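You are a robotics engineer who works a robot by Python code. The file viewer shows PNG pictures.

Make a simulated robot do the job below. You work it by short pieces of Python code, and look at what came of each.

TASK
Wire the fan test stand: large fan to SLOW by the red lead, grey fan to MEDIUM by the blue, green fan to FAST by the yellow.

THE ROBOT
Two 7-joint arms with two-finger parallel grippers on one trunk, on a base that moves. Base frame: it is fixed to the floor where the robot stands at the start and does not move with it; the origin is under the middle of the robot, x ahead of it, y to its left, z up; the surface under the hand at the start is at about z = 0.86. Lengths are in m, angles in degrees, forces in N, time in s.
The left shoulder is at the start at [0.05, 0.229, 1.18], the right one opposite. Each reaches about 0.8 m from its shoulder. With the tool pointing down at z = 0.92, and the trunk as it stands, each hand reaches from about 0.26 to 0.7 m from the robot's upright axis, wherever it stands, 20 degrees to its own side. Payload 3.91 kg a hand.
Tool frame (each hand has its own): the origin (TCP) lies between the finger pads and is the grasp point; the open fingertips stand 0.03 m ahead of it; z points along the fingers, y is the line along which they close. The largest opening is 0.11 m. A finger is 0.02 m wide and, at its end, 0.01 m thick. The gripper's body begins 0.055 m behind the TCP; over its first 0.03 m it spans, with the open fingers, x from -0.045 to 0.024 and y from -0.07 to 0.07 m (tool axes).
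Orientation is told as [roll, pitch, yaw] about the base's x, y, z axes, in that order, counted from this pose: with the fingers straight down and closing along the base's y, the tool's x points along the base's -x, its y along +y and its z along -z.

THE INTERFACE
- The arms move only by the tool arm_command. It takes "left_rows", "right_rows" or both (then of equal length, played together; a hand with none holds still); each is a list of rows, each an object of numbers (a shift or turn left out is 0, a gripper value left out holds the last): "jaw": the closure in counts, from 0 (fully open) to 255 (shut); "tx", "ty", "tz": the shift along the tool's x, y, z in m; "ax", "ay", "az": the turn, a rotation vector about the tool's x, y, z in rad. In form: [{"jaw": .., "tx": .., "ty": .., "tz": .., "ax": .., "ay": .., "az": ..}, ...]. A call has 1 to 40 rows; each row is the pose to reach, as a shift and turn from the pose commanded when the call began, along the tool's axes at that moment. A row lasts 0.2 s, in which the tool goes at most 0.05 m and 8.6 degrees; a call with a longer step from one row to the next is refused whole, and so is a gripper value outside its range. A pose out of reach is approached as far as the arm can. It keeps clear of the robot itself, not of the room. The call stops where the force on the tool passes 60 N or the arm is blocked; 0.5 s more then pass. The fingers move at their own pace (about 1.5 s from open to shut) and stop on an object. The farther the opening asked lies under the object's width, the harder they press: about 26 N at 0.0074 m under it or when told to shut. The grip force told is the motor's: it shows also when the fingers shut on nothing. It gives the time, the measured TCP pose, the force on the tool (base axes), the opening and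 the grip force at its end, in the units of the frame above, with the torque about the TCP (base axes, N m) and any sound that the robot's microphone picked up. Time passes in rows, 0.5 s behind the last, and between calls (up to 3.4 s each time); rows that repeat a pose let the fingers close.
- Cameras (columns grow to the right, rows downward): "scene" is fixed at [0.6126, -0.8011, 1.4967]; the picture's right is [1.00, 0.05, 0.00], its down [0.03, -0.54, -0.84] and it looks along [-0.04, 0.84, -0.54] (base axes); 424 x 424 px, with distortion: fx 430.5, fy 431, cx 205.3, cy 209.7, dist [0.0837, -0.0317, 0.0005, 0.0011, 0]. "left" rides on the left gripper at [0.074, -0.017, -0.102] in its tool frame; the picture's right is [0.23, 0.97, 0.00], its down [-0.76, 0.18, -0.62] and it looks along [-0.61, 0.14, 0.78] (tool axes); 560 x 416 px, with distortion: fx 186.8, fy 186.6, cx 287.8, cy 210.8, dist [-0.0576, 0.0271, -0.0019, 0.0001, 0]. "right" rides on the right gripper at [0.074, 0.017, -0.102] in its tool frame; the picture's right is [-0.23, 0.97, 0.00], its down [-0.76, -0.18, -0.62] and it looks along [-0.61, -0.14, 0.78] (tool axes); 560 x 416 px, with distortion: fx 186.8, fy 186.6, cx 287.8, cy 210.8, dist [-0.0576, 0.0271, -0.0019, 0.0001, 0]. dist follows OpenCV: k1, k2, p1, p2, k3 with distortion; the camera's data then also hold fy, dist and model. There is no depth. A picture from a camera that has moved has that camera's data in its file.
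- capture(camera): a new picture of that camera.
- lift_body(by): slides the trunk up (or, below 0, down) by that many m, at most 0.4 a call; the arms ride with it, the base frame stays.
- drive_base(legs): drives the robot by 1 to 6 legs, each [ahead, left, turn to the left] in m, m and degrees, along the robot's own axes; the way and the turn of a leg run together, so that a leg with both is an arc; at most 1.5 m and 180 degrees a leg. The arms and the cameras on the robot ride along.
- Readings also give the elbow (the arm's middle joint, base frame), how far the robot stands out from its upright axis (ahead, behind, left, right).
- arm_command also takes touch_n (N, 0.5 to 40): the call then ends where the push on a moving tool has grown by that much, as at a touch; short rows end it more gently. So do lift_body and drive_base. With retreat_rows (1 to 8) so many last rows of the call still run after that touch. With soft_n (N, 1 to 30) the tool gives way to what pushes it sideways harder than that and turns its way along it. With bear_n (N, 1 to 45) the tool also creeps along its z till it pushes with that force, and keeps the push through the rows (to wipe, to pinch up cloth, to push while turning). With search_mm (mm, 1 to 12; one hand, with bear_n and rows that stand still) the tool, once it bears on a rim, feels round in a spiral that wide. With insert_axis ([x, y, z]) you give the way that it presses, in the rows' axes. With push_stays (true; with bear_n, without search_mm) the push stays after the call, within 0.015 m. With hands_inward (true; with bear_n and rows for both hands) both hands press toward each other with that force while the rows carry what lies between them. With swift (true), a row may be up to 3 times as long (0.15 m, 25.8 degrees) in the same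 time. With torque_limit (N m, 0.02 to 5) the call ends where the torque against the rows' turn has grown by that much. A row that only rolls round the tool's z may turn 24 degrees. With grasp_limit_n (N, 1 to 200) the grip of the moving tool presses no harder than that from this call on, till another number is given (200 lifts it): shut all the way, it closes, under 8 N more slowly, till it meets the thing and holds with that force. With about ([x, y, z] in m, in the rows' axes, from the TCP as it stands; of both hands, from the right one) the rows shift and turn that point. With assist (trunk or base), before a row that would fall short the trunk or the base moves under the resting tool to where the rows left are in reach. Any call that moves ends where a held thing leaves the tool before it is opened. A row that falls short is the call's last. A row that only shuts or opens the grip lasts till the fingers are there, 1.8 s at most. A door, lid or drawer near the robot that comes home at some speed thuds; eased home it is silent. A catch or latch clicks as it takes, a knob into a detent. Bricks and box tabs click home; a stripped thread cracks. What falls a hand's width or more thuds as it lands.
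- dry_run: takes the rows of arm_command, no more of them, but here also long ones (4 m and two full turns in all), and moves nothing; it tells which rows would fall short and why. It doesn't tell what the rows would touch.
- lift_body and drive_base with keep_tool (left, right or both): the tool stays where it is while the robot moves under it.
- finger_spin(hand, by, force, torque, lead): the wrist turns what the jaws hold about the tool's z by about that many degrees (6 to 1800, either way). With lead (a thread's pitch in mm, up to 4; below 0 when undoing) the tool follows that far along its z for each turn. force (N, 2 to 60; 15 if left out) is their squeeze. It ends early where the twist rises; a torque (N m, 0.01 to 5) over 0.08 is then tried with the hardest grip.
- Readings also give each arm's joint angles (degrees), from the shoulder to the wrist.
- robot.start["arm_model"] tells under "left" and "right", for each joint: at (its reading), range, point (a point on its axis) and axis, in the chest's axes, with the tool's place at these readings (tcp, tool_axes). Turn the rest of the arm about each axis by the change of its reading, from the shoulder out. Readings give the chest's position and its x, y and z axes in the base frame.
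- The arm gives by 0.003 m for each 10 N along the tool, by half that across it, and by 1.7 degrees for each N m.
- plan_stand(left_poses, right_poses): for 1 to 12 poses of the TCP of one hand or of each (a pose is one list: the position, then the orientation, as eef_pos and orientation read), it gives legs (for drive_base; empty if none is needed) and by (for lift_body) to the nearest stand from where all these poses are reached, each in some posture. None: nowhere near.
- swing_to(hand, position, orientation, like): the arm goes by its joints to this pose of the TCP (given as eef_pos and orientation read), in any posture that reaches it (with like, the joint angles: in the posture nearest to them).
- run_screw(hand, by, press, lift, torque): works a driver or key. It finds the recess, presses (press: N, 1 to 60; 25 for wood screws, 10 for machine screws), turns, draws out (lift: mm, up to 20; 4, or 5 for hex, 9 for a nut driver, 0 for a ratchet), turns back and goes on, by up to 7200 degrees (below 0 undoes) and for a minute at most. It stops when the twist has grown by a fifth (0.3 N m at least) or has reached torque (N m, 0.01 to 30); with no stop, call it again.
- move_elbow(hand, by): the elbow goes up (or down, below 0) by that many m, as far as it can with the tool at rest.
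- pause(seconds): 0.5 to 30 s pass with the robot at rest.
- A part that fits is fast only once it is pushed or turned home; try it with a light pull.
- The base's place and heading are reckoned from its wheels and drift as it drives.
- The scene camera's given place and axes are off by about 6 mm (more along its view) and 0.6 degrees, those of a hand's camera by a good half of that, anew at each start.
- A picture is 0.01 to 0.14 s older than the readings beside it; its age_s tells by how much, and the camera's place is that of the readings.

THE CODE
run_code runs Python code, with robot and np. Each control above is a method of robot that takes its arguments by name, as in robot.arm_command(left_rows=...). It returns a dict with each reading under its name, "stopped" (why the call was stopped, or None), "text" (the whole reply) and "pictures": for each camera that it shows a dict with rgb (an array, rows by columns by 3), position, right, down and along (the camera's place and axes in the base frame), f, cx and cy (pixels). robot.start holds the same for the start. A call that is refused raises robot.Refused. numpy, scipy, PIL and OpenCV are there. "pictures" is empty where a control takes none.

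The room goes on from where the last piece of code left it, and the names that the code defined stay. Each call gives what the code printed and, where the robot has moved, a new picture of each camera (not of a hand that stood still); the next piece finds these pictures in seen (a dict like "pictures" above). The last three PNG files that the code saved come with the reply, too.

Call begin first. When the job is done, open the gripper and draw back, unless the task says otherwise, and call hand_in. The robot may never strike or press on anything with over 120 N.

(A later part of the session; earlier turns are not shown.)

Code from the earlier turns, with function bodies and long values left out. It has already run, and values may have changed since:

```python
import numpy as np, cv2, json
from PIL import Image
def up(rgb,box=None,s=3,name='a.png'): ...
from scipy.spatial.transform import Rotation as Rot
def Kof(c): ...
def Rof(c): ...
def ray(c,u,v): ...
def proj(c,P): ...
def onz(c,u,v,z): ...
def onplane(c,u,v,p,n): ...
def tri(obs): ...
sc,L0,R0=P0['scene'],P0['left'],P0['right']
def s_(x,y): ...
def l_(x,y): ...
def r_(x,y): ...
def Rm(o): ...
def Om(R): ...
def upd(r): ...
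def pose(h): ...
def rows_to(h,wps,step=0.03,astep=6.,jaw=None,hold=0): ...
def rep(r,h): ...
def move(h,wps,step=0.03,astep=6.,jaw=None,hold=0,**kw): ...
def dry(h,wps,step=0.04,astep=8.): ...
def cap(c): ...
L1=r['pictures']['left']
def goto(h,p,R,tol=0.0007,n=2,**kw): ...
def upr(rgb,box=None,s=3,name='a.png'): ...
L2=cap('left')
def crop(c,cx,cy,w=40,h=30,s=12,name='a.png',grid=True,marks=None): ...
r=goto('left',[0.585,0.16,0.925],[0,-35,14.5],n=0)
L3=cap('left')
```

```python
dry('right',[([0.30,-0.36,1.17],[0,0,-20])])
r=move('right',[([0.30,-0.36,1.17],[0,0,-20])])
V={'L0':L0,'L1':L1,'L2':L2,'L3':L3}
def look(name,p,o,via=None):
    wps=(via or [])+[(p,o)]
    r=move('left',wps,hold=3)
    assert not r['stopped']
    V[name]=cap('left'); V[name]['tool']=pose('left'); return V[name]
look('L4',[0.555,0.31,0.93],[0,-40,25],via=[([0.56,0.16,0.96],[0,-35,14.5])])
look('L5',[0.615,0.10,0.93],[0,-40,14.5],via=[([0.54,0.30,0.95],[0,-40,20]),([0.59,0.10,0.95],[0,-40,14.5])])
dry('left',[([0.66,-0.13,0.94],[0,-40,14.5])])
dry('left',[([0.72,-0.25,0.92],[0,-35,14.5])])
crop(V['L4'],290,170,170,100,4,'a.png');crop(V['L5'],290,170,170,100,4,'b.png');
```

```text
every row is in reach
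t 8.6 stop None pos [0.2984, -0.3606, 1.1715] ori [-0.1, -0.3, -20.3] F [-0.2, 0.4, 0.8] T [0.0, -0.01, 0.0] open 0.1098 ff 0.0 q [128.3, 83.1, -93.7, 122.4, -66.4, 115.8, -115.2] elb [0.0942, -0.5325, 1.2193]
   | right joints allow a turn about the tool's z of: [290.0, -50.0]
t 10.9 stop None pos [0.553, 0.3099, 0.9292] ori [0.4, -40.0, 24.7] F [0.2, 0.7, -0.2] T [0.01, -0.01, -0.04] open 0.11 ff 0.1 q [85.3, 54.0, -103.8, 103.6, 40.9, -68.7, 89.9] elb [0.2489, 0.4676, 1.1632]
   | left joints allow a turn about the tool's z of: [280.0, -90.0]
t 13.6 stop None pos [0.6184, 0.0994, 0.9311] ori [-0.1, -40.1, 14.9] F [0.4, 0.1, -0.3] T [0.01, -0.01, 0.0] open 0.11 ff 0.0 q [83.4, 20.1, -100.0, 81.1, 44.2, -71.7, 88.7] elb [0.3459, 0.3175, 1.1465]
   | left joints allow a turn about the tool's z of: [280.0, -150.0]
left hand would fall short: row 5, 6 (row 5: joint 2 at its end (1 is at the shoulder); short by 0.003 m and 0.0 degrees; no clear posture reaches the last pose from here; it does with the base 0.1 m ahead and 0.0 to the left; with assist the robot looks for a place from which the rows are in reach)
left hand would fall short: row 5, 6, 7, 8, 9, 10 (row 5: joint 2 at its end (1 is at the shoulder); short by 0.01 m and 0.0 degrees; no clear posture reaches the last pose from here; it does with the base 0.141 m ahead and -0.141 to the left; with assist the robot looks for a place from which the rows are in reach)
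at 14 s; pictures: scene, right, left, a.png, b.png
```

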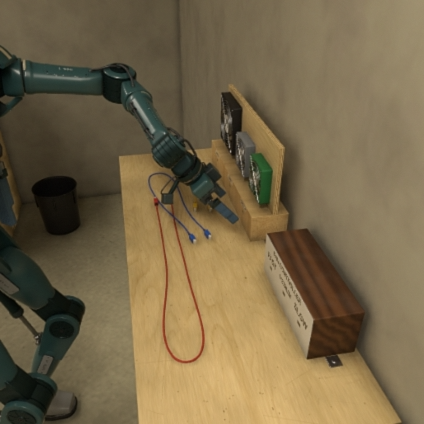

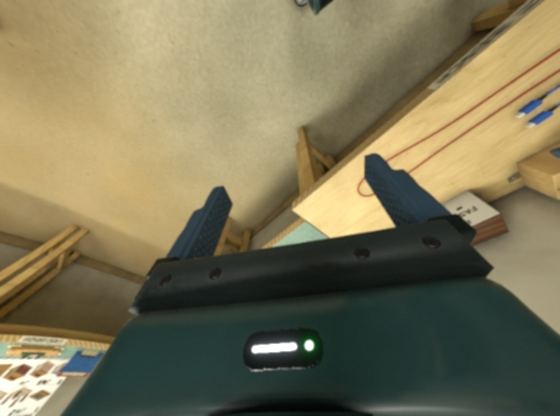

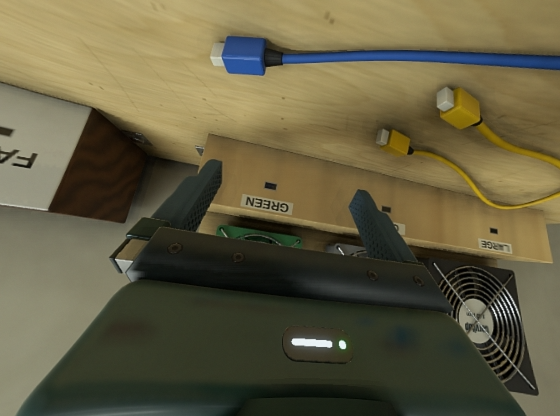

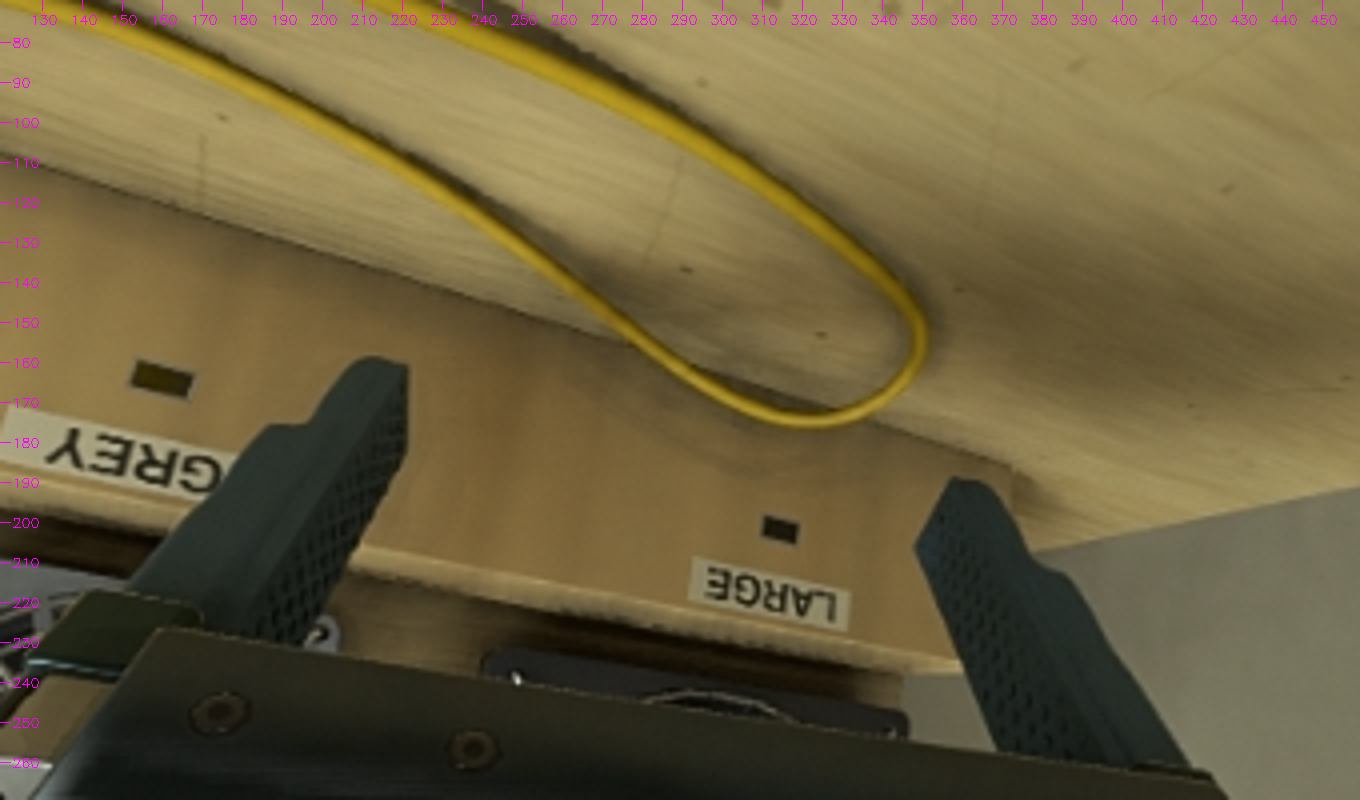

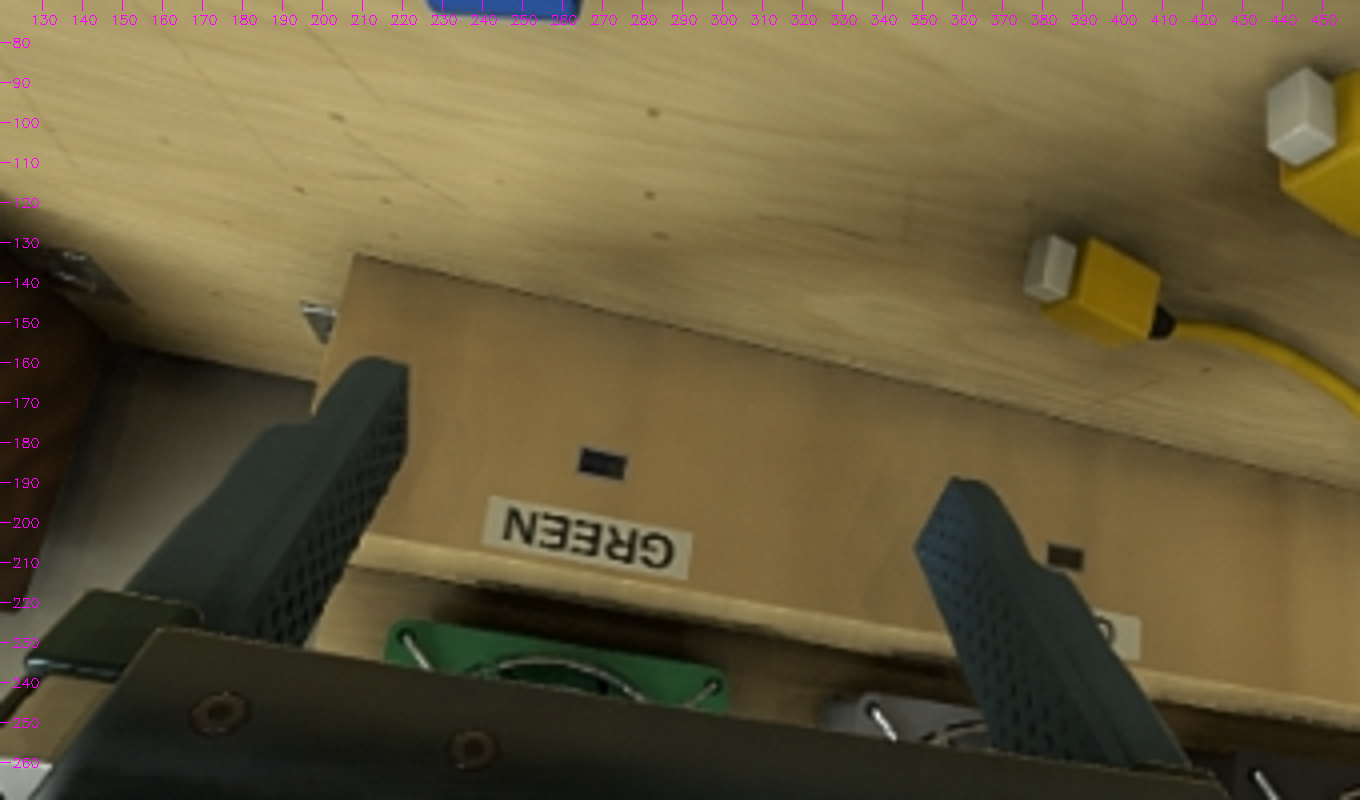

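```python
dry('left',[([0.52,0.13,0.99],[0,-30,14.5]),([0.52,0.15,0.98],[0,-30,-75])])
look('L6',[0.535,0.13,0.96],[0,-30,-30],via=[([0.55,0.11,0.97],[0,-35,14.5])])
look('L7',[0.525,0.15,0.96],[0,-30,-75])
look('L8',[0.53,0.06,0.95],[0,-30,-65])
for n,k in zip('abc',['L6','L7','L8']): crop(V[k],290,140,200,130,3,n+'.png')
```

```text
every row is in reach
t 16.5 stop None pos [0.5367, 0.1309, 0.9619] ori [-0.3, -29.9, -29.9] F [0.2, 0.2, -0.3] T [0.02, -0.01, 0.02] open 0.11 ff 0.1 q [88.1, 43.2, -98.2, 103.1, 69.0, -55.6, 36.9] elb [0.2892, 0.426, 1.1737]
   | left joints allow a turn about the tool's z of: [220.0, -140.0]
t 18.8 stop None pos [0.5229, 0.1489, 0.9592] ori [0.2, -30.1, -75.2] F [-0.3, 0.7, 0.6] T [0.0, 0.01, -0.01] open 0.11 ff 0.1 q [83.8, 46.7, -92.5, 92.1, 102.2, -57.3, -35.2] elb [0.2777, 0.4409, 1.1595]
   | left joints allow a turn about the tool's z of: [130.0, -230.0]
t 20.2 stop None pos [0.5308, 0.0621, 0.9502] ori [-0.1, -29.6, -65.1] F [-0.3, -0.6, 0.0] T [0.01, 0.0, 0.03] open 0.11 ff 0.0 q [87.2, 34.3, -97.6, 91.7, 92.0, -51.6, -9.2] elb [0.3173, 0.387, 1.1633]
   | left joints allow a turn about the tool's z of: [160.0, -180.0]
at 20 s; pictures: scene, left, a.png, b.png, c.png
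```

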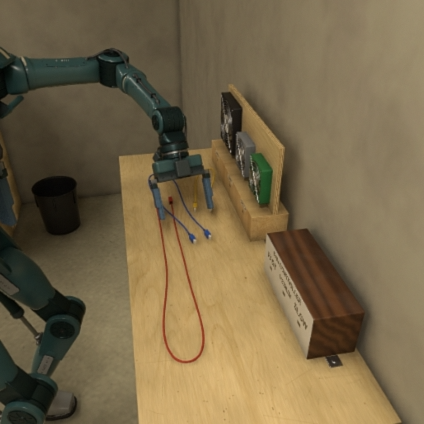

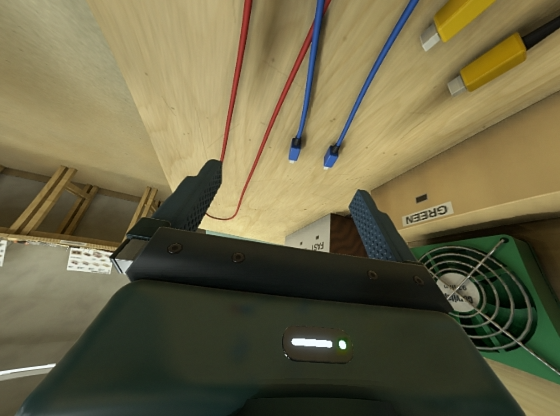

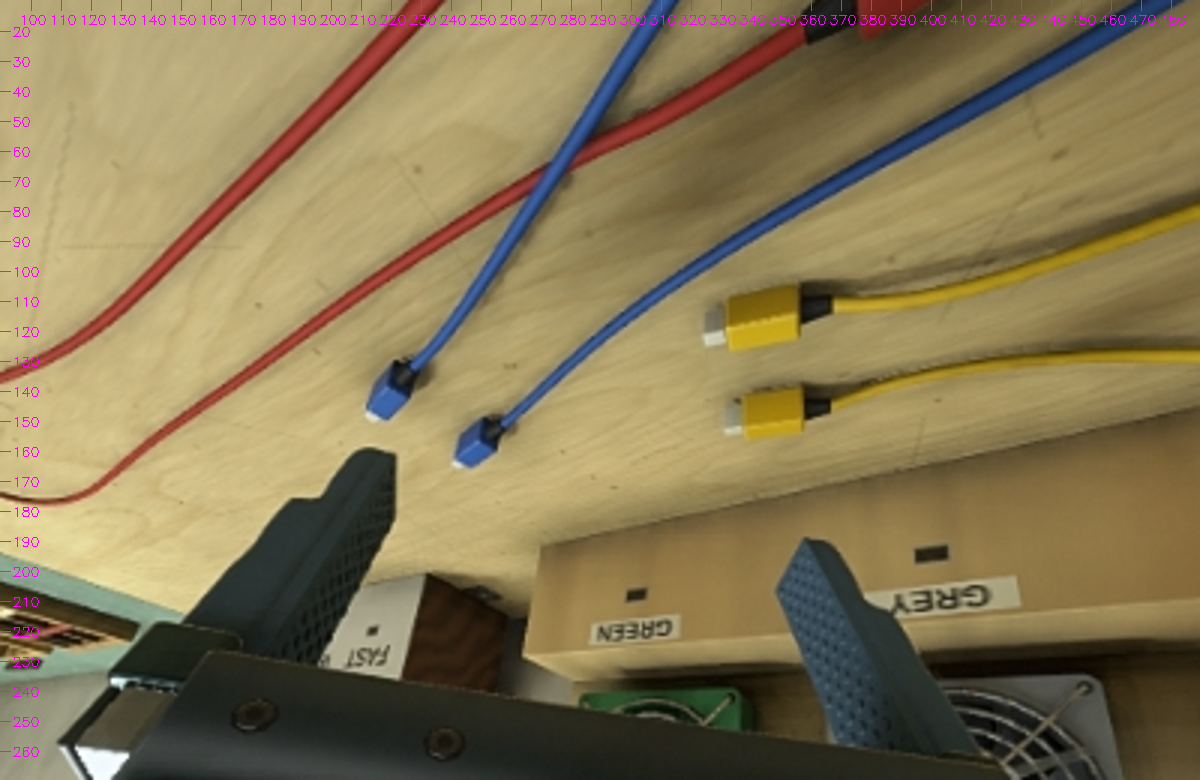

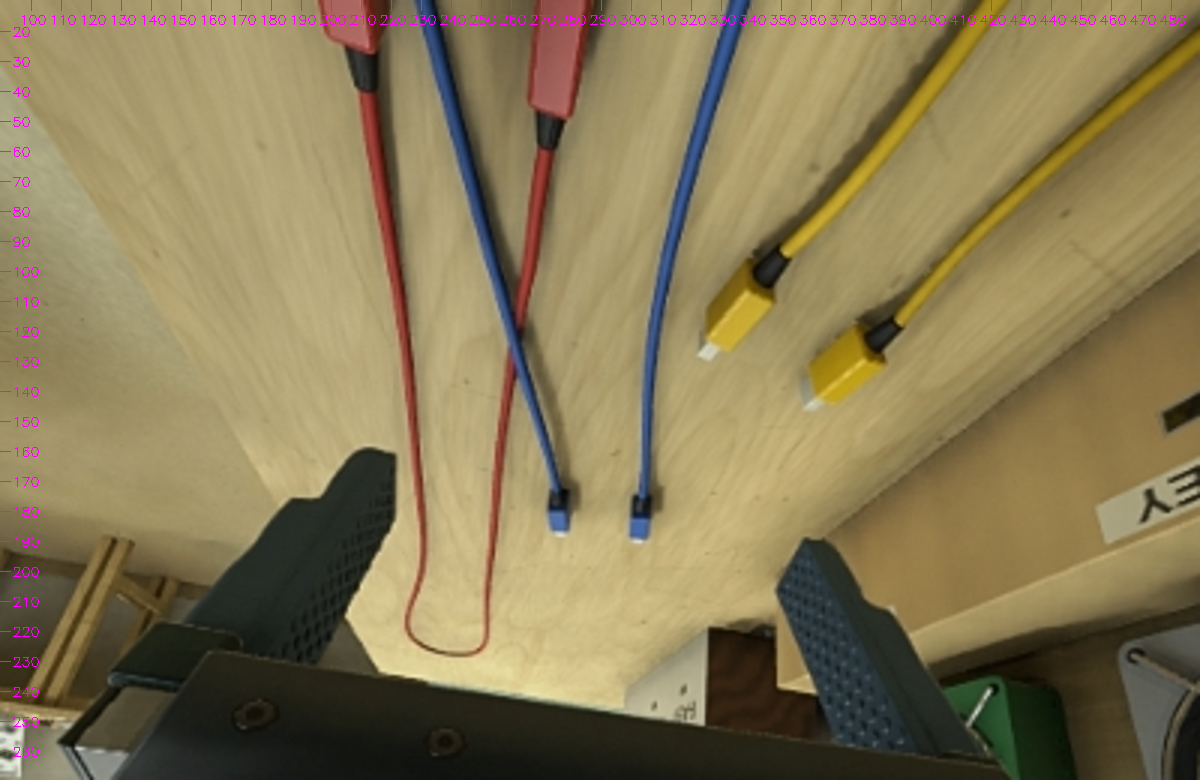

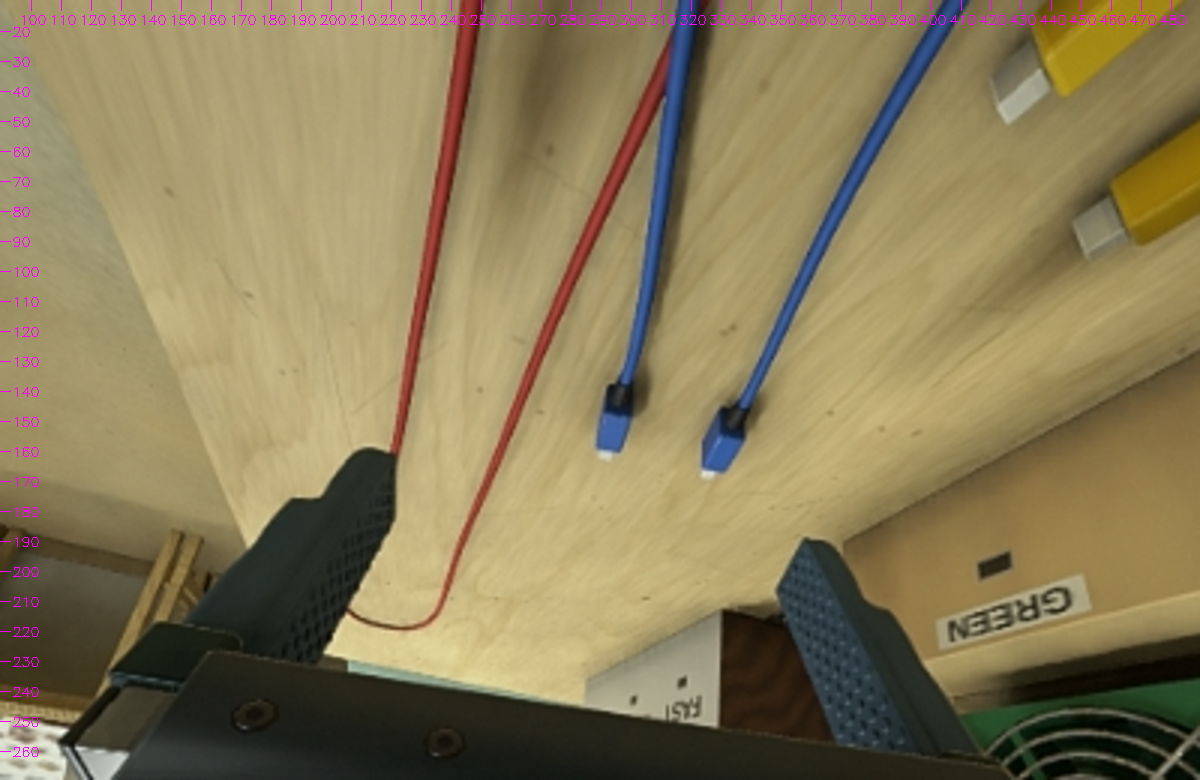

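```python
from scipy.optimize import least_squares
from scipy import ndimage as ndi
DL=np.zeros(6)
def fix(c,d=None):
    d=DL if d is None else d
    R=Rof(c); u,_,vt=np.linalg.svd(R); R=u@vt
    R2=R@Rot.from_rotvec(d[3:]).as_matrix()
    o=dict(c); o['position']=np.array(c['position'])+R@d[:3]; o['right'],o['down'],o['along']=R2.T; return o
def fproj(c,P):
    q=(np.atleast_2d(P)-c['position'])@Rof(c); z=q[:,2]; x=q[:,0]/z;y=q[:,1]/z
    k1,k2,p1,p2,k3=c['dist']; r2=x*x+y*y; rad=1+k1*r2+k2*r2*r2
    xd=x*rad+2*p1*x*y+p2*(r2+2*x*x); yd=y*rad+p1*(r2+2*y*y)+2*p2*x*y
    uv=np.stack([c['f']*xd+c['cx'],c['fy']*yd+c['cy']],1); uv[(z<0.01)]=-1e4; return uv
gm=np.ones((416,560),np.uint8)
cv2.fillPoly(gm,[np.array([(0,416),(100,270),(125,212),(150,208),(180,170),(208,153),(228,157),(228,190),(205,228),(358,245),(342,205),(355,183),(373,186),(400,215),(425,255),(460,305),(560,400),(560,416)])],0)
def ortho(c,z,xr=(0.38,0.70),yr=(-0.15,0.40),res=0.0005):
    xs=np.arange(*xr,res); ys=np.arange(*yr,res); X,Y=np.meshgrid(xs,ys,indexing='ij')
    P=np.stack([X.ravel(),Y.ravel(),np.full(X.size,z)],1); uv=fproj(c,P).astype(np.float32)
    mx=uv[:,0].reshape(X.shape);my=uv[:,1].reshape(X.shape)
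    im=cv2.remap(c['rgb'],mx,my,cv2.INTER_CUBIC); m=cv2.remap(gm,mx,my,cv2.INTER_NEAREST)
    d=P-c['position']; dist=np.linalg.norm(d,axis=1); m=m*((-d[:,2]/dist>0.35)&(dist<0.3)).reshape(X.shape)
    return im,m,xs,ys
def blob(c,u,v,w=9,h=7):
    g=c['rgb'].astype(float).mean(2); x0=int(round(u));y0=int(round(v))
    p=g[y0-h:y0+h+1,x0-w:x0+w+1]; bg=np.median(np.concatenate([p[0],p[-1],p[:,0],p[:,-1]])); mn=ndi.uniform_filter(p,2).min()
    t=(bg-p)/(bg-mn); lab,n=ndi.label(t>0.5); 
    ci=ndi.center_of_mass(t>0.5,lab,range(1,n+1)); k=1+np.argmin([np.hypot(a-h,b-w) for a,b in ci])
    m=ndi.binary_dilation(lab==k); W=np.clip((t-0.2)/0.55,0,1)*m; cy,cx=ndi.center_of_mass(W)
    return x0-w+cx,y0-h+cy
sockobs={'GREEN':{'L2':(228.5,177.3),'L5':(270,185.3),'L6':(301.5,207.7),'L8':(421,198)},
 'GREY':{'L0':(278.9,239.9),'L2':(332,197.6),'L3':(323,214),'L4':(160,164),'L5':(386,208.5),'L6':(400,194)},
 'LARGE':{'L0':(330.6,239.4),'L2':(432.3,217.5),'L3':(437,236),'L4':(314.5,201.7),'L5':(494,231)}}
for s,o in sockobs.items():
    for k in o:
        b=blob(V[k],*o[k],w=11 if k in('L4','L8','L6') else 8,h=7 if k!='L0' else 3); o[k]=b
    print(s,tri([(V[k],*o[k]) for k in o]))
ims=[ortho(V[k],0.872) for k in ['L1','L2','L5','L6','L7','L8']]
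Image.fromarray(np.vstack([np.hstack([(i[0]*i[1][...,None]) for i in ims[j:j+2]]) for j in (0,2,4)])[::1,::1]).resize((1466,1280)).save('a.png')
```

```text
GREEN (array([0.6665, 0.1   , 0.9062]), [array([-1. ,  0.2]), array([0.6, 0.2]), array([-1.3, -0.5]), array([ 2.7, -0.4])])
GREY (array([0.6422, 0.227 , 0.9026]), [array([-0.5,  0.6]), array([-0.6,  0.8]), array([ 0.7, -0.2]), array([-2. , -1.4]), array([ 0.4, -0.4]), array([ 2.4, -1.1])])
LARGE (array([0.6051, 0.3781, 0.9016]), [array([0.1, 0.3]), array([-0.6,  0.7]), array([ 1.1, -0.1]), array([-0.6, -0.9]), array([ 0.8, -0.3])])
at 20 s; pictures: a.png
```

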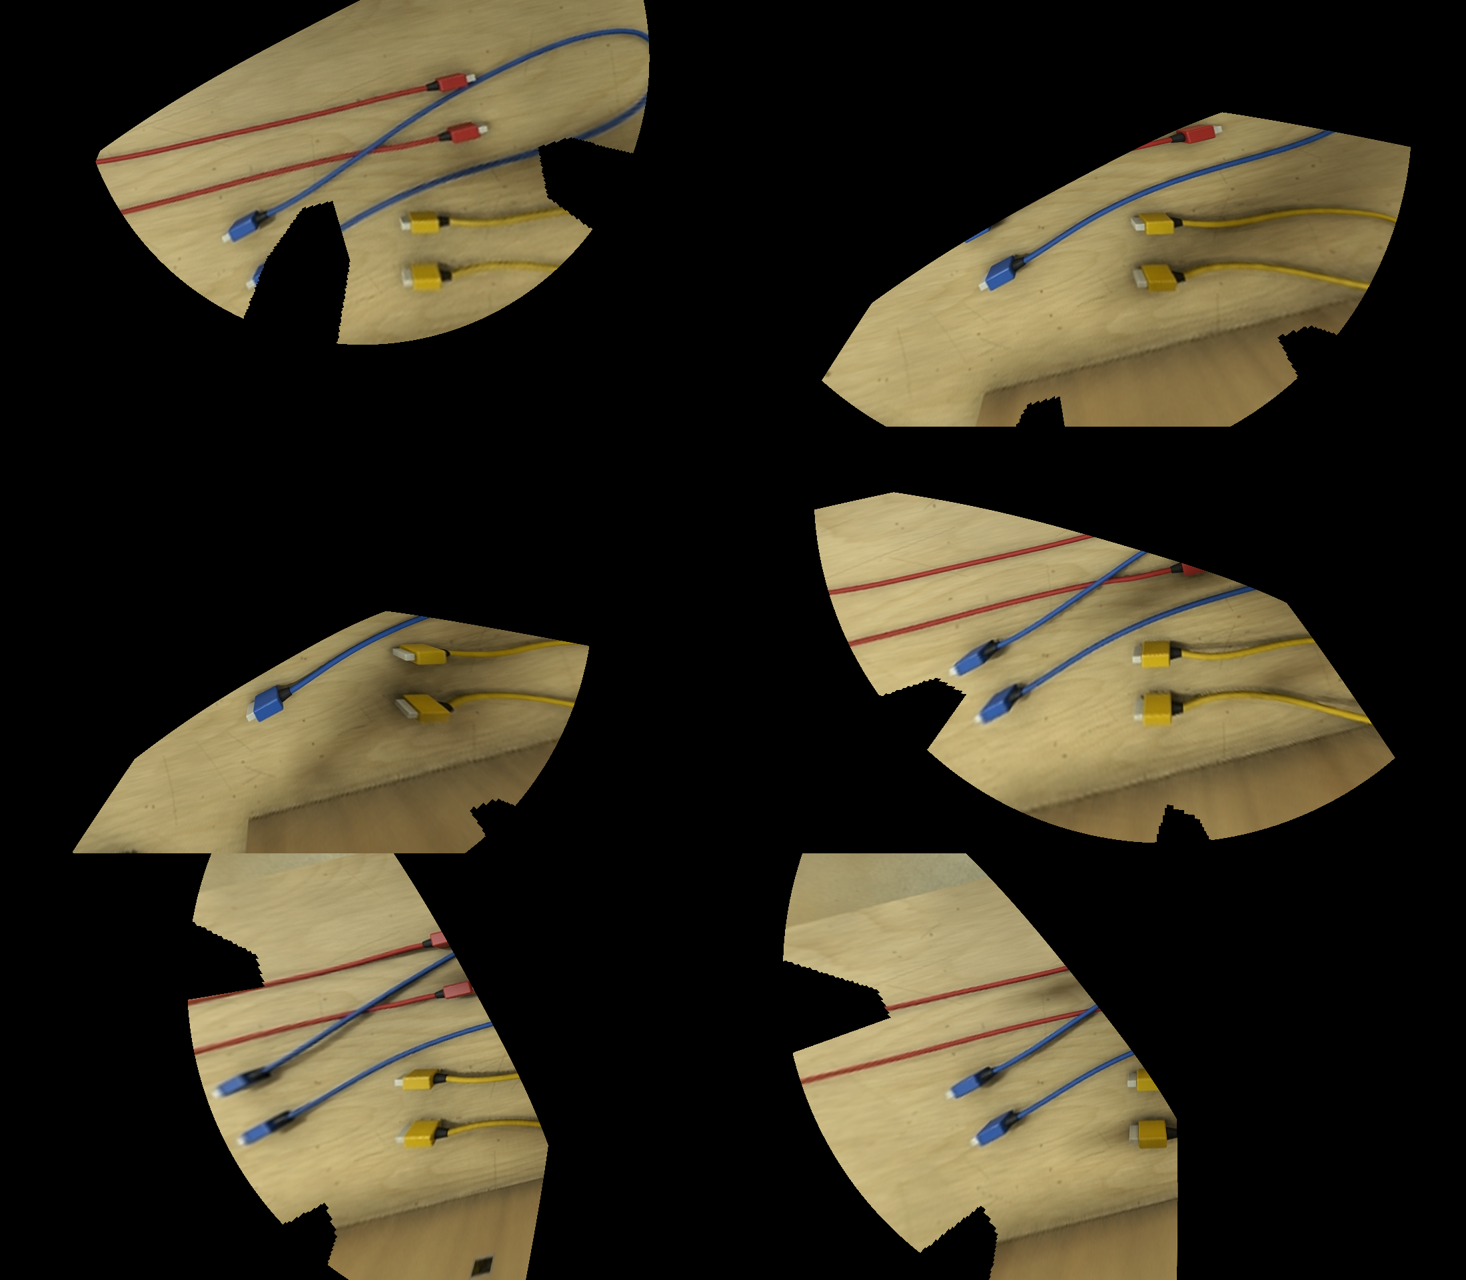

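```python
import itertools
def tex(c,z):
    im,m,xs,ys=ortho(c,z)
    hsv=cv2.cvtColor(im,cv2.COLOR_RGB2HSV).astype(float)
    wood=(hsv[...,0]>16)&(hsv[...,0]<30)&(hsv[...,1]>55)&(hsv[...,1]<165)&(hsv[...,2]>60)
    X,Y=np.meshgrid(xs,ys,indexing='ij')
    front=((X-0.6665)*0.975+(Y-0.1)*0.22<-0.012)|(Y<0.02)
    edge=((X-0.37)*0.97+(Y-0.07)*0.243>0.02)
    ok=(m>0)&wood&front&edge; ok=ndi.binary_erosion(ok,iterations=7)
    g=np.log(im.astype(np.float32).mean(2)+1); g=cv2.GaussianBlur(g,(0,0),1.3)-cv2.GaussianBlur(g,(0,0),4)
    return g,ok,xs,ys
def matches(keys,d,z,sr):
    C={k:fix(V[k],d) for k in keys}; T={k:tex(C[k],z) for k in keys}; out=[]; w=16
    for a,b in itertools.combinations(keys,2):
        ga,ma,xs,ys=T[a]; gb,mb,_,_=T[b]
        ea=ndi.minimum_filter(ma,2*w+1); eb=ndi.minimum_filter(mb,2*w+1)
        pts=cv2.goodFeaturesToTrack(ga,60,0.05,14,mask=(ea&eb).astype(np.uint8),blockSize=7)
        if pts is None: continue
        for j,i in pts[:,0].astype(int):
            if min(i,j)<w+sr or i>ga.shape[0]-w-sr-1 or j>ga.shape[1]-w-sr-1: continue
            cc=cv2.matchTemplate(gb[i-w-sr:i+w+sr+1,j-w-sr:j+w+sr+1],ga[i-w:i+w+1,j-w:j+w+1],cv2.TM_CCOEFF_NORMED)
            p,q=np.unravel_index(cc.argmax(),cc.shape)
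            if cc.max()<0.68 or min(p,q)==0 or max(p,q)==2*sr: continue
            dp=(cc[p-1,q]-cc[p+1,q])/(2*(cc[p-1,q]-2*cc[p,q]+cc[p+1,q])); dq=(cc[p,q-1]-cc[p,q+1])/(2*(cc[p,q-1]-2*cc[p,q]+cc[p,q+1]))
            Pa=[xs[i],ys[j],z]; Pb=[xs[i]+(p+dp-sr)*0.0005,ys[j]+(q+dq-sr)*0.0005,z]
            out.append((a,b,fproj(C[a],np.array(Pa))[0],fproj(C[b],np.array(Pb))[0]))
    return out
def nrm(c,uv):
    p=cv2.undistortPointsIter(np.array(uv,float).reshape(-1,1,2),Kof(c),np.array(c['dist'],float),None,None,(3,100,1e-9))[:,0]
    return np.c_[p,np.ones(len(p))]
def calib(M,x0):
    na=nrm(L0,[m[2] for m in M]); nb=nrm(L0,[m[3] for m in M]); A=np.array([m[0] for m in M]);B=np.array([m[1] for m in M])
    def res(x):
        C={k:fix(V[k],x[:6]) for k in V}; Pa=np.zeros((len(M),3));Pb=Pa.copy()
        for k in V:
            for sel,n,P in((A==k,na,Pa),(B==k,nb,Pb)):
                if sel.any():
                    d=n[sel]@Rof(C[k]).T; o=C[k]['position']; P[sel]=o+d*((x[6]-o[2])/d[:,2])[:,None]
        r=list(((Pa-Pb)[:,:2]*1000).ravel())
        for s,o in sockobs.items():
            P,_=tri([(C[k],*o[k]) for k in o])
            for k in o: r+=list(2*(fproj(C[k],P)[0]-o[k]))
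        return np.array(r+list(x[:3]/0.006)+list(x[3:6]/0.01))
    f=least_squares(res,x0,loss='soft_l1',f_scale=0.5,x_scale=0.001)
    print(len(M),f.x,'median',np.median(np.abs(f.fun))); return f.x
keys=['L1','L2','L3','L4','L5','L6','L7','L8']
x=np.r_[np.zeros(6),0.862]
for sr in (20,8,5):
    M=matches(keys,x[:6],x[6],sr); x=calib(M,x)
DL=x[:6];ZT=x[6]
SK={}
for s,o in sockobs.items():
    SK[s],e=tri([(fix(V[k]),*o[k]) for k in o]); print(s,SK[s],e)
```

```text
181 [-0.0027 -0.001  -0.0051 -0.0046  0.0032  0.003   0.8623] median 0.5903873727902409
192 [-0.0027 -0.001  -0.005  -0.0044  0.0033  0.0029  0.8621] median 0.6165522494870762
173 [-0.0025 -0.0012 -0.005  -0.0043  0.0033  0.0026  0.8618] median 0.5781204554117236
GREEN [0.6717 0.0983 0.9037] [array([0. , 0.9]), array([ 0. , -0.2]), array([-0.5, -0.6]), array([ 0.5, -0. ])]
GREY [0.6408 0.2255 0.9035] [array([-0.5, -0.3]), array([-0.5,  1. ]), array([1., 0.]), array([1.3, 0.5]), array([-0.4,  0. ]), array([-0. , -0.6])]
LARGE [0.6028 0.3769 0.9034] [array([-0.1, -0.7]), array([-1.1,  0.7]), array([0.5, 0.1]), array([0.8, 0.5]), array([-0.9,  0. ])]
at 20 s; pictures: none, as the robot has not moved
```

```python
def calib2(M,x0,sp=0.0006,sa=0.002):
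    ks=list(V); na=nrm(L0,[m[2] for m in M]); nb=nrm(L0,[m[3] for m in M]); A=np.array([m[0] for m in M]);B=np.array([m[1] for m in M])
    def cams(x): return {k:fix(fix(V[k],x[:6]),x[7+6*i:13+6*i]) for i,k in enumerate(ks)}
    def res(x):
        C=cams(x); Pa=np.zeros((len(M),3));Pb=Pa.copy()
        for k in V:
            for sel,n,P in((A==k,na,Pa),(B==k,nb,Pb)):
                if sel.any():
                    d=n[sel]@Rof(C[k]).T; o=C[k]['position']; P[sel]=o+d*((x[6]-o[2])/d[:,2])[:,None]
        r=list(((Pa-Pb)[:,:2]*1000/0.4).ravel())
        for s,o in sockobs.items():
            P,_=tri([(C[k],*o[k]) for k in o])
            for k in o: r+=list((fproj(C[k],P)[0]-o[k])/0.2)
        e=x[7:].reshape(-1,6)/np.r_[[sp]*3,[sa]*3]
        return np.array(r+list(x[:3]/0.003)+list(x[3:6]/0.005)+list(e.ravel()))
    f=least_squares(res,np.r_[x0,np.zeros(6*len(ks))],loss='soft_l1',f_scale=1.5,x_scale=0.001,max_nfev=25)
    print(f.x[:7],'median',np.median(np.abs(f.fun[:2*len(M)]))*0.4); print(f.x[7:].reshape(-1,6)*1000); return f.x,cams(f.x)
x2,CC=calib2(M,x)
for s,o in sockobs.items():
    print(s,tri([(CC[k],*o[k]) for k in o]))
```

```text
[-0.0022 -0.0014 -0.0047 -0.0037 -0.0013  0.0051  0.8618] median 0.11644805320282225
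[[-0.1357 -0.2441 -0.0523  1.5694 -0.9762 -1.1207]
 [ 0.3542  0.3519 -0.1112 -0.2518  1.6359 -0.1247]
 [-0.0916  0.746   0.971  -0.6168 -1.625  -0.302 ]
 [ 0.4708 -0.2381 -0.0534 -0.5583  0.4011  0.3776]
 [-0.5964  0.4657  0.0065 -0.2357 -0.8579  0.1603]
 [-0.0352 -0.3435 -0.5473 -0.4823 -0.9472  0.4263]
 [-0.5271 -0.6797 -0.1653  0.324   0.0917  0.5484]
 [ 0.131  -0.0574  0.483  -0.9733  1.2829  0.3473]
 [ 0.2686  0.018  -0.4135  0.8245  0.801   0.3107]]
GREEN (array([0.6717, 0.0975, 0.9034]), [array([0., 0.]), array([-0., -0.]), array([-0.,  0.]), array([-0.,  0.])])
GREY (array([0.64  , 0.2236, 0.9038]), [array([-0. ,  0.1]), array([-0. , -0.1]), array([0.2, 0. ]), array([ 0.2, -0. ]), array([0.1, 0. ]), array([-0.3, -0.1])])
LARGE (array([0.6028, 0.3737, 0.904 ]), [array([ 0. , -0.1]), array([-0.1, -0. ]), array([-0.1,  0.1]), array([-0.1,  0. ]), array([-0.1,  0. ])])
at 20 s; pictures: none, as the robot has not moved
```

```python
DL=x2[:6].copy();ZT=x2[6]
for s,o in sockobs.items(): SK[s]=tri([(CC[k],*o[k]) for k in o])[0]
c=CC['L3']; f3=lambda X,Y:(257+X/10-.5,79+Y/10-.5)
bf=onz(c,*f3(730,160),ZT); br=onz(c,*f3(988,295),ZT); print(bf,br,np.linalg.norm(bf-br))
n=np.cross(br-bf,[0,0,1]); n/=np.linalg.norm(n)
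tf=onplane(c,*f3(712,312),bf,n); tr=onplane(c,*f3(980,440),bf,n); print(tf,tr)
print(onz(c,*f3(630,405),tf[2]),onz(c,*f3(885,535),tr[2]))
nS=np.array([np.cos(np.radians(14)),np.sin(np.radians(14)),0]); lS=np.array([-nS[1],nS[0],0])
def face(c,p,n=nS,w=0.025,h=0.02,res=0.0001):
    l=np.array([-n[1],n[0],0]); a=np.arange(w,-w,-res); b=np.arange(h,-h,-res); A,B=np.meshgrid(a,b)
    P=p+A.reshape(-1,1)*l+B.reshape(-1,1)*np.array([0,0,1.]); uv=fproj(c,P).astype(np.float32)
    return cv2.remap(c['rgb'],uv[:,0].reshape(A.shape),uv[:,1].reshape(A.shape),cv2.INTER_CUBIC)
Image.fromarray(np.vstack([np.hstack([face(CC['L5'],SK['GREEN']),face(CC['L8'],SK['GREEN'])]),np.hstack([face(CC['L4'],SK['GREY']),face(CC['L4'],SK['LARGE'])])])).save('a.png')
crop(V['L5'],250,55,50,30,12,'b.png'); crop(V['L8'],460,50,60,48,10,'c.png');
print('yellow loop',tri([(CC['L4'],350,155),(CC['L3'],485,190),(CC['L2'],468,175)]))
```

```text
[0.5447 0.1568 0.8618] [0.5439 0.1769 0.8618] 0.020070183271566094
[0.5448 0.1564 0.8741] [0.5439 0.1765 0.8738]
[0.5535 0.1565 0.8741] [0.5538 0.1774 0.8738]
yellow loop (array([0.5507, 0.3665, 0.8634]), [array([ 1.3, -3.8]), array([-1.5,  2.9]), array([-0. ,  0.3])])
at 20 s; pictures: a.png, b.png, c.png
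```

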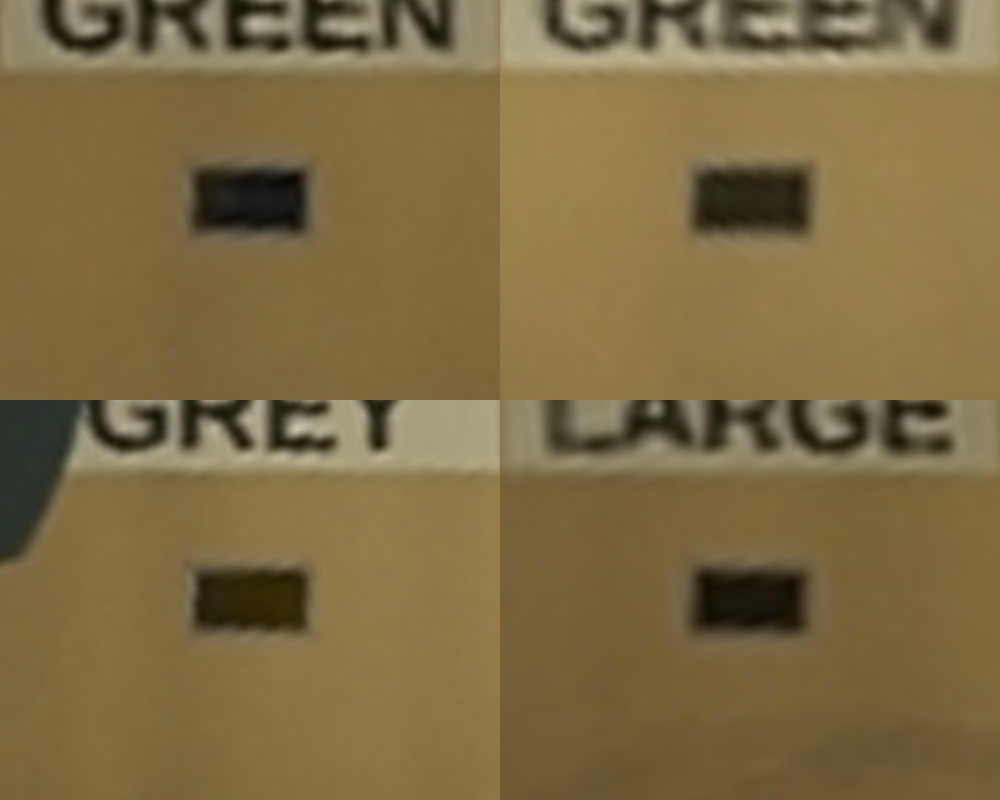

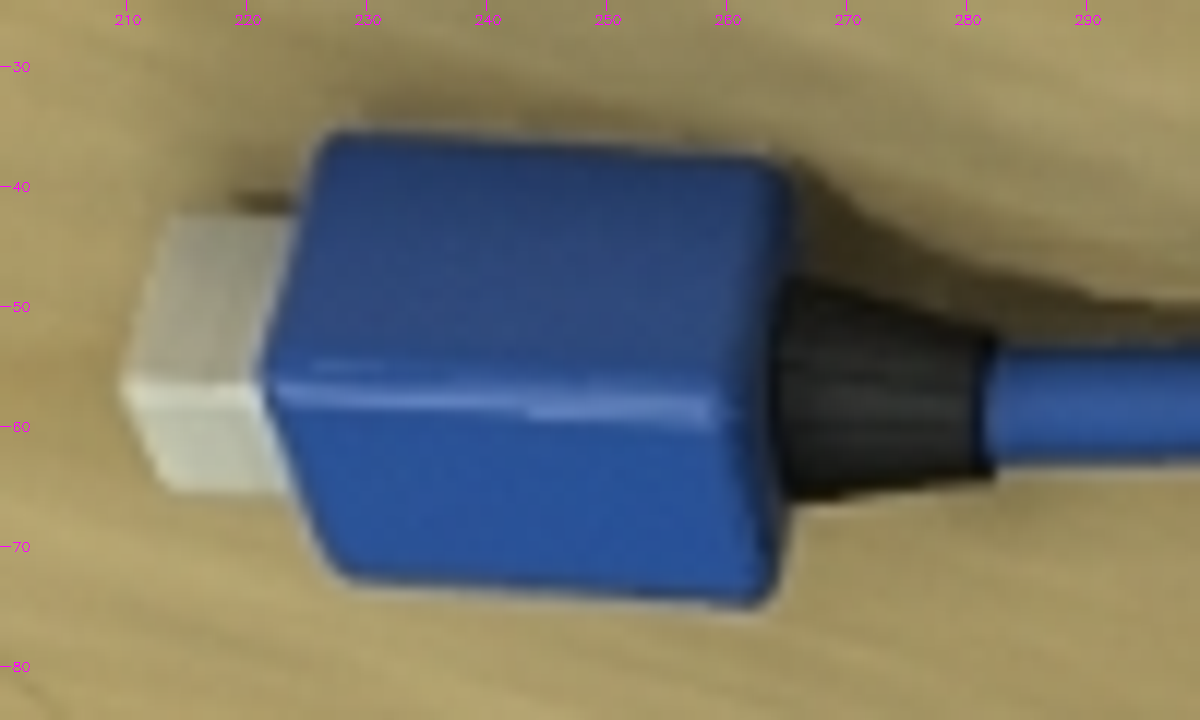

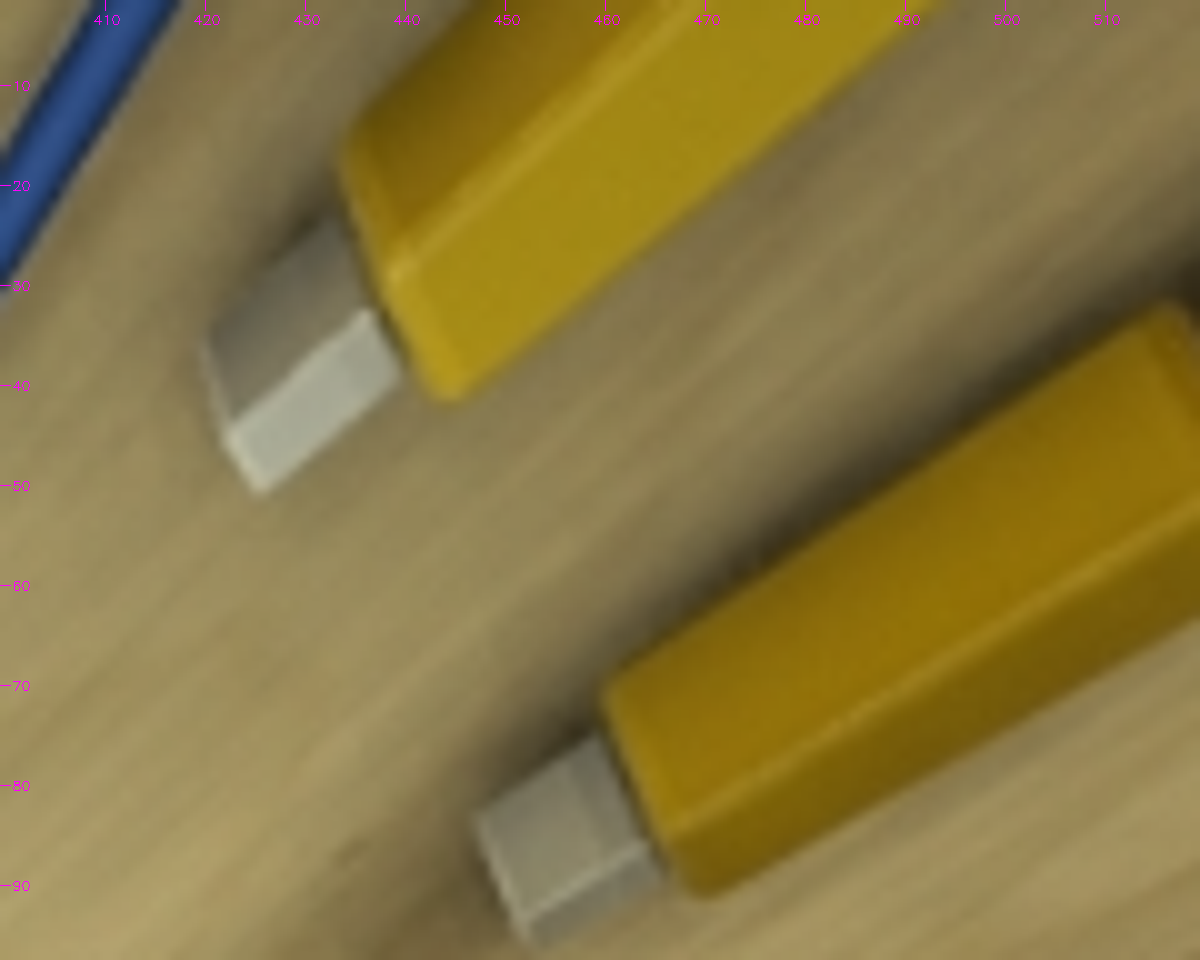

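```python
def colmask(rgb,col):
    h=cv2.cvtColor(rgb,cv2.COLOR_RGB2HSV).astype(float); H,Sx,Vx=h[...,0],h[...,1],h[...,2]
    if col=='y': return (Sx>185)&(H>16)&(H<32)&(Vx>70)
    if col=='b': return (H>95)&(H<125)&(Sx>100)&(Vx>60)
    if col=='r': return ((H<8)|(H>168))&(Sx>90)&(Vx>60)
SG=np.array([[a,b,c] for a in(-1,1) for b in(-1,1) for c in(-1,1)],float)
def boxpts(p,R,dims,rad=0.001):
    d=np.array(dims)/2; P=[]
    for k in range(3):
        e=d-rad*0.7; e[k]=d[k]; P.append(SG*e)
    return np.vstack(P)@R.T+p
def outline(c,p,col,s=6,w=45):
    u,v=fproj(c,p)[0]
    if not(8<u<552 and 8<v<250): return None
    x0=int(u)-w;y0=int(v)-w
    a=np.array(Image.fromarray(c['rgb']).crop((x0,y0,x0+2*w,y0+2*w)).resize((2*w*s,2*w*s),Image.BICUBIC))
    m=colmask(a,col); m=ndi.binary_closing(m,iterations=4); m=ndi.binary_fill_holes(m)
    lab,n=ndi.label(m); k=lab[w*s,w*s]
    if k==0: return None
    cs,_=cv2.findContours((lab==k).astype(np.uint8),cv2.RETR_EXTERNAL,cv2.CHAIN_APPROX_NONE); q=cs[0][:,0].astype(float)
    q=(q+.5)/s-.5+[x0,y0]
    if q[:,0].min()<1 or q[:,1].min()<1 or q[:,0].max()>558: return None
    if (gm[np.clip(q[:,1].astype(int),0,415),np.clip(q[:,0].astype(int),0,559)]==0).any(): return None
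    return q
DIRS=np.array([[np.cos(a),np.sin(a)] for a in np.linspace(0,2*np.pi,24,endpoint=False)])
def fitplug(p,yaw,col,cams,dims=None,verbose=True):
    obs=[(c,outline(c,np.array(p),col)) for c in cams]; obs=[(c,(q@DIRS.T).max(0)) for c,q in obs if q is not None]
    def res(x):
        R=Rot.from_euler('xyz',[x[5],x[4],x[3]]).as_matrix(); P=boxpts(x[:3],R,x[6:9] if dims is None else dims)
        return np.concatenate([(fproj(c,P)@DIRS.T).max(0)-s for c,s in obs]+[x[4:6]*3])
    f=least_squares(res,np.r_[p,np.radians(yaw),0,0,0.022,0.012,0.012],loss='soft_l1',f_scale=0.4,x_scale=[.001]*3+[.05]*3+[.001]*3)
    if verbose: print(col,len(obs),'p',f.x[:3],'yaw,pitch,roll',np.degrees(f.x[3:6]).round(1),'dims',f.x[6:],'med',np.median(abs(f.fun)).round(2))
    return f.x
cams=[CC[k] for k in keys]
PL={}
g1=lambda X,Y:onz(CC['L1'],140+X/6-.42,95+Y/6-.42,ZT+0.007)
for n,(X,Y),yaw in [('y1',(815,570),-88),('y2',(750,700),-88),('b1',(165,310),-60),('b2',(240,490),-60),('r1',(1185,160),104),('r2',(1103,366),100)]:
    print(n,end=' '); PL[n]=fitplug(g1(X,Y),yaw,n[0],cams+[CC['L0']])
```

```text
y1 y 6 p [0.5483 0.1669 0.8687] yaw,pitch,roll [-86.4   3.8   3.7] dims [0.0197 0.0091 0.0135] med 0.42
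y2 y 8 p [0.5895 0.1678 0.8697] yaw,pitch,roll [-87.    0.2 -13.4] dims [0.0203 0.0087 0.013 ] med 0.37
b1 b 4 p [0.5497 0.0286 0.8731] yaw,pitch,roll [-61.9  -1.7  11.8] dims [0.02   0.0083 0.0011] med 0.27
b2 b 6 p [0.5845 0.0469 0.8704] yaw,pitch,roll [-55.9  10.6  -8.4] dims [0.0204 0.0086 0.0118] med 0.59
r1 r 2 p [0.4399 0.187  0.8736] yaw,pitch,roll [104.2   2.4   2.4] dims [0.0197 0.0086 0.0096] med 0.2
r2 r 3 p [0.4788 0.1965 0.8705] yaw,pitch,roll [101.8  -5.9  -4.2] dims [0.0195 0.0093 0.0105] med 0.49
at 20 s; pictures: none, as the robot has not moved
```

```python
def mount(cs):
    ps=[];Rs=[]
    for c in cs:
        p,R=c['tool']; ps.append(R.T@(c['position']-p)); Rs.append(R.T@Rof(c))
    R=np.mean(Rs,0);u,_,vt=np.linalg.svd(R);R=u@vt
    print(np.mean(ps,0),np.std(ps,0))
    o=dict(cs[0]);o['position']=np.mean(ps,0);o['right'],o['down'],o['along']=R.T;return o
MT={'left':mount([V[k] for k in ['L4','L5','L6','L7','L8']])}
CT={'left':fix(MT['left'])}
print(CT['left']['position'])
def jaw(h,w,**kw):
    j=float(np.clip(255*(1-w/0.11),0,255))
    r=upd(robot.arm_command(**{h+'_rows':[{'jaw':j},{'jaw':j}]},**kw)); rep(r,h); return r
def fpts(w): return np.array([[x,s*(w/2+t),z] for s in(-1,1) for x in(-.01,.01) for t in (0,.01) for z in(0.03,)])
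crop(V['L8'],290,190,110,50,6,'a.png',marks=fproj(CT['left'],fpts(0.11)))
r=jaw('left',0.026)
c=cap('left')
crop(c,290,190,60,50,10,'b.png',marks=fproj(CT['left'],fpts(r['left_opening'])));
```

```text
[ 0.0731 -0.0172 -0.1024] [0.0009 0.0002 0.0006]
[ 0.0765 -0.0203 -0.1051]
t 21.7 stop None pos [0.5307, 0.0623, 0.9502] ori [-0.1, -29.7, -65.1] F [-0.3, -0.7, -0.1] T [0.01, 0.0, 0.01] open 0.0261 ff 0.2 q [87.2, 34.3, -97.5, 91.7, 92.0, -51.6, -9.2] elb [0.3173, 0.387, 1.1633]
   | left joints allow a turn about the tool's z of: [160.0, -180.0]
at 22 s; pictures: scene, left, a.png, b.png
```

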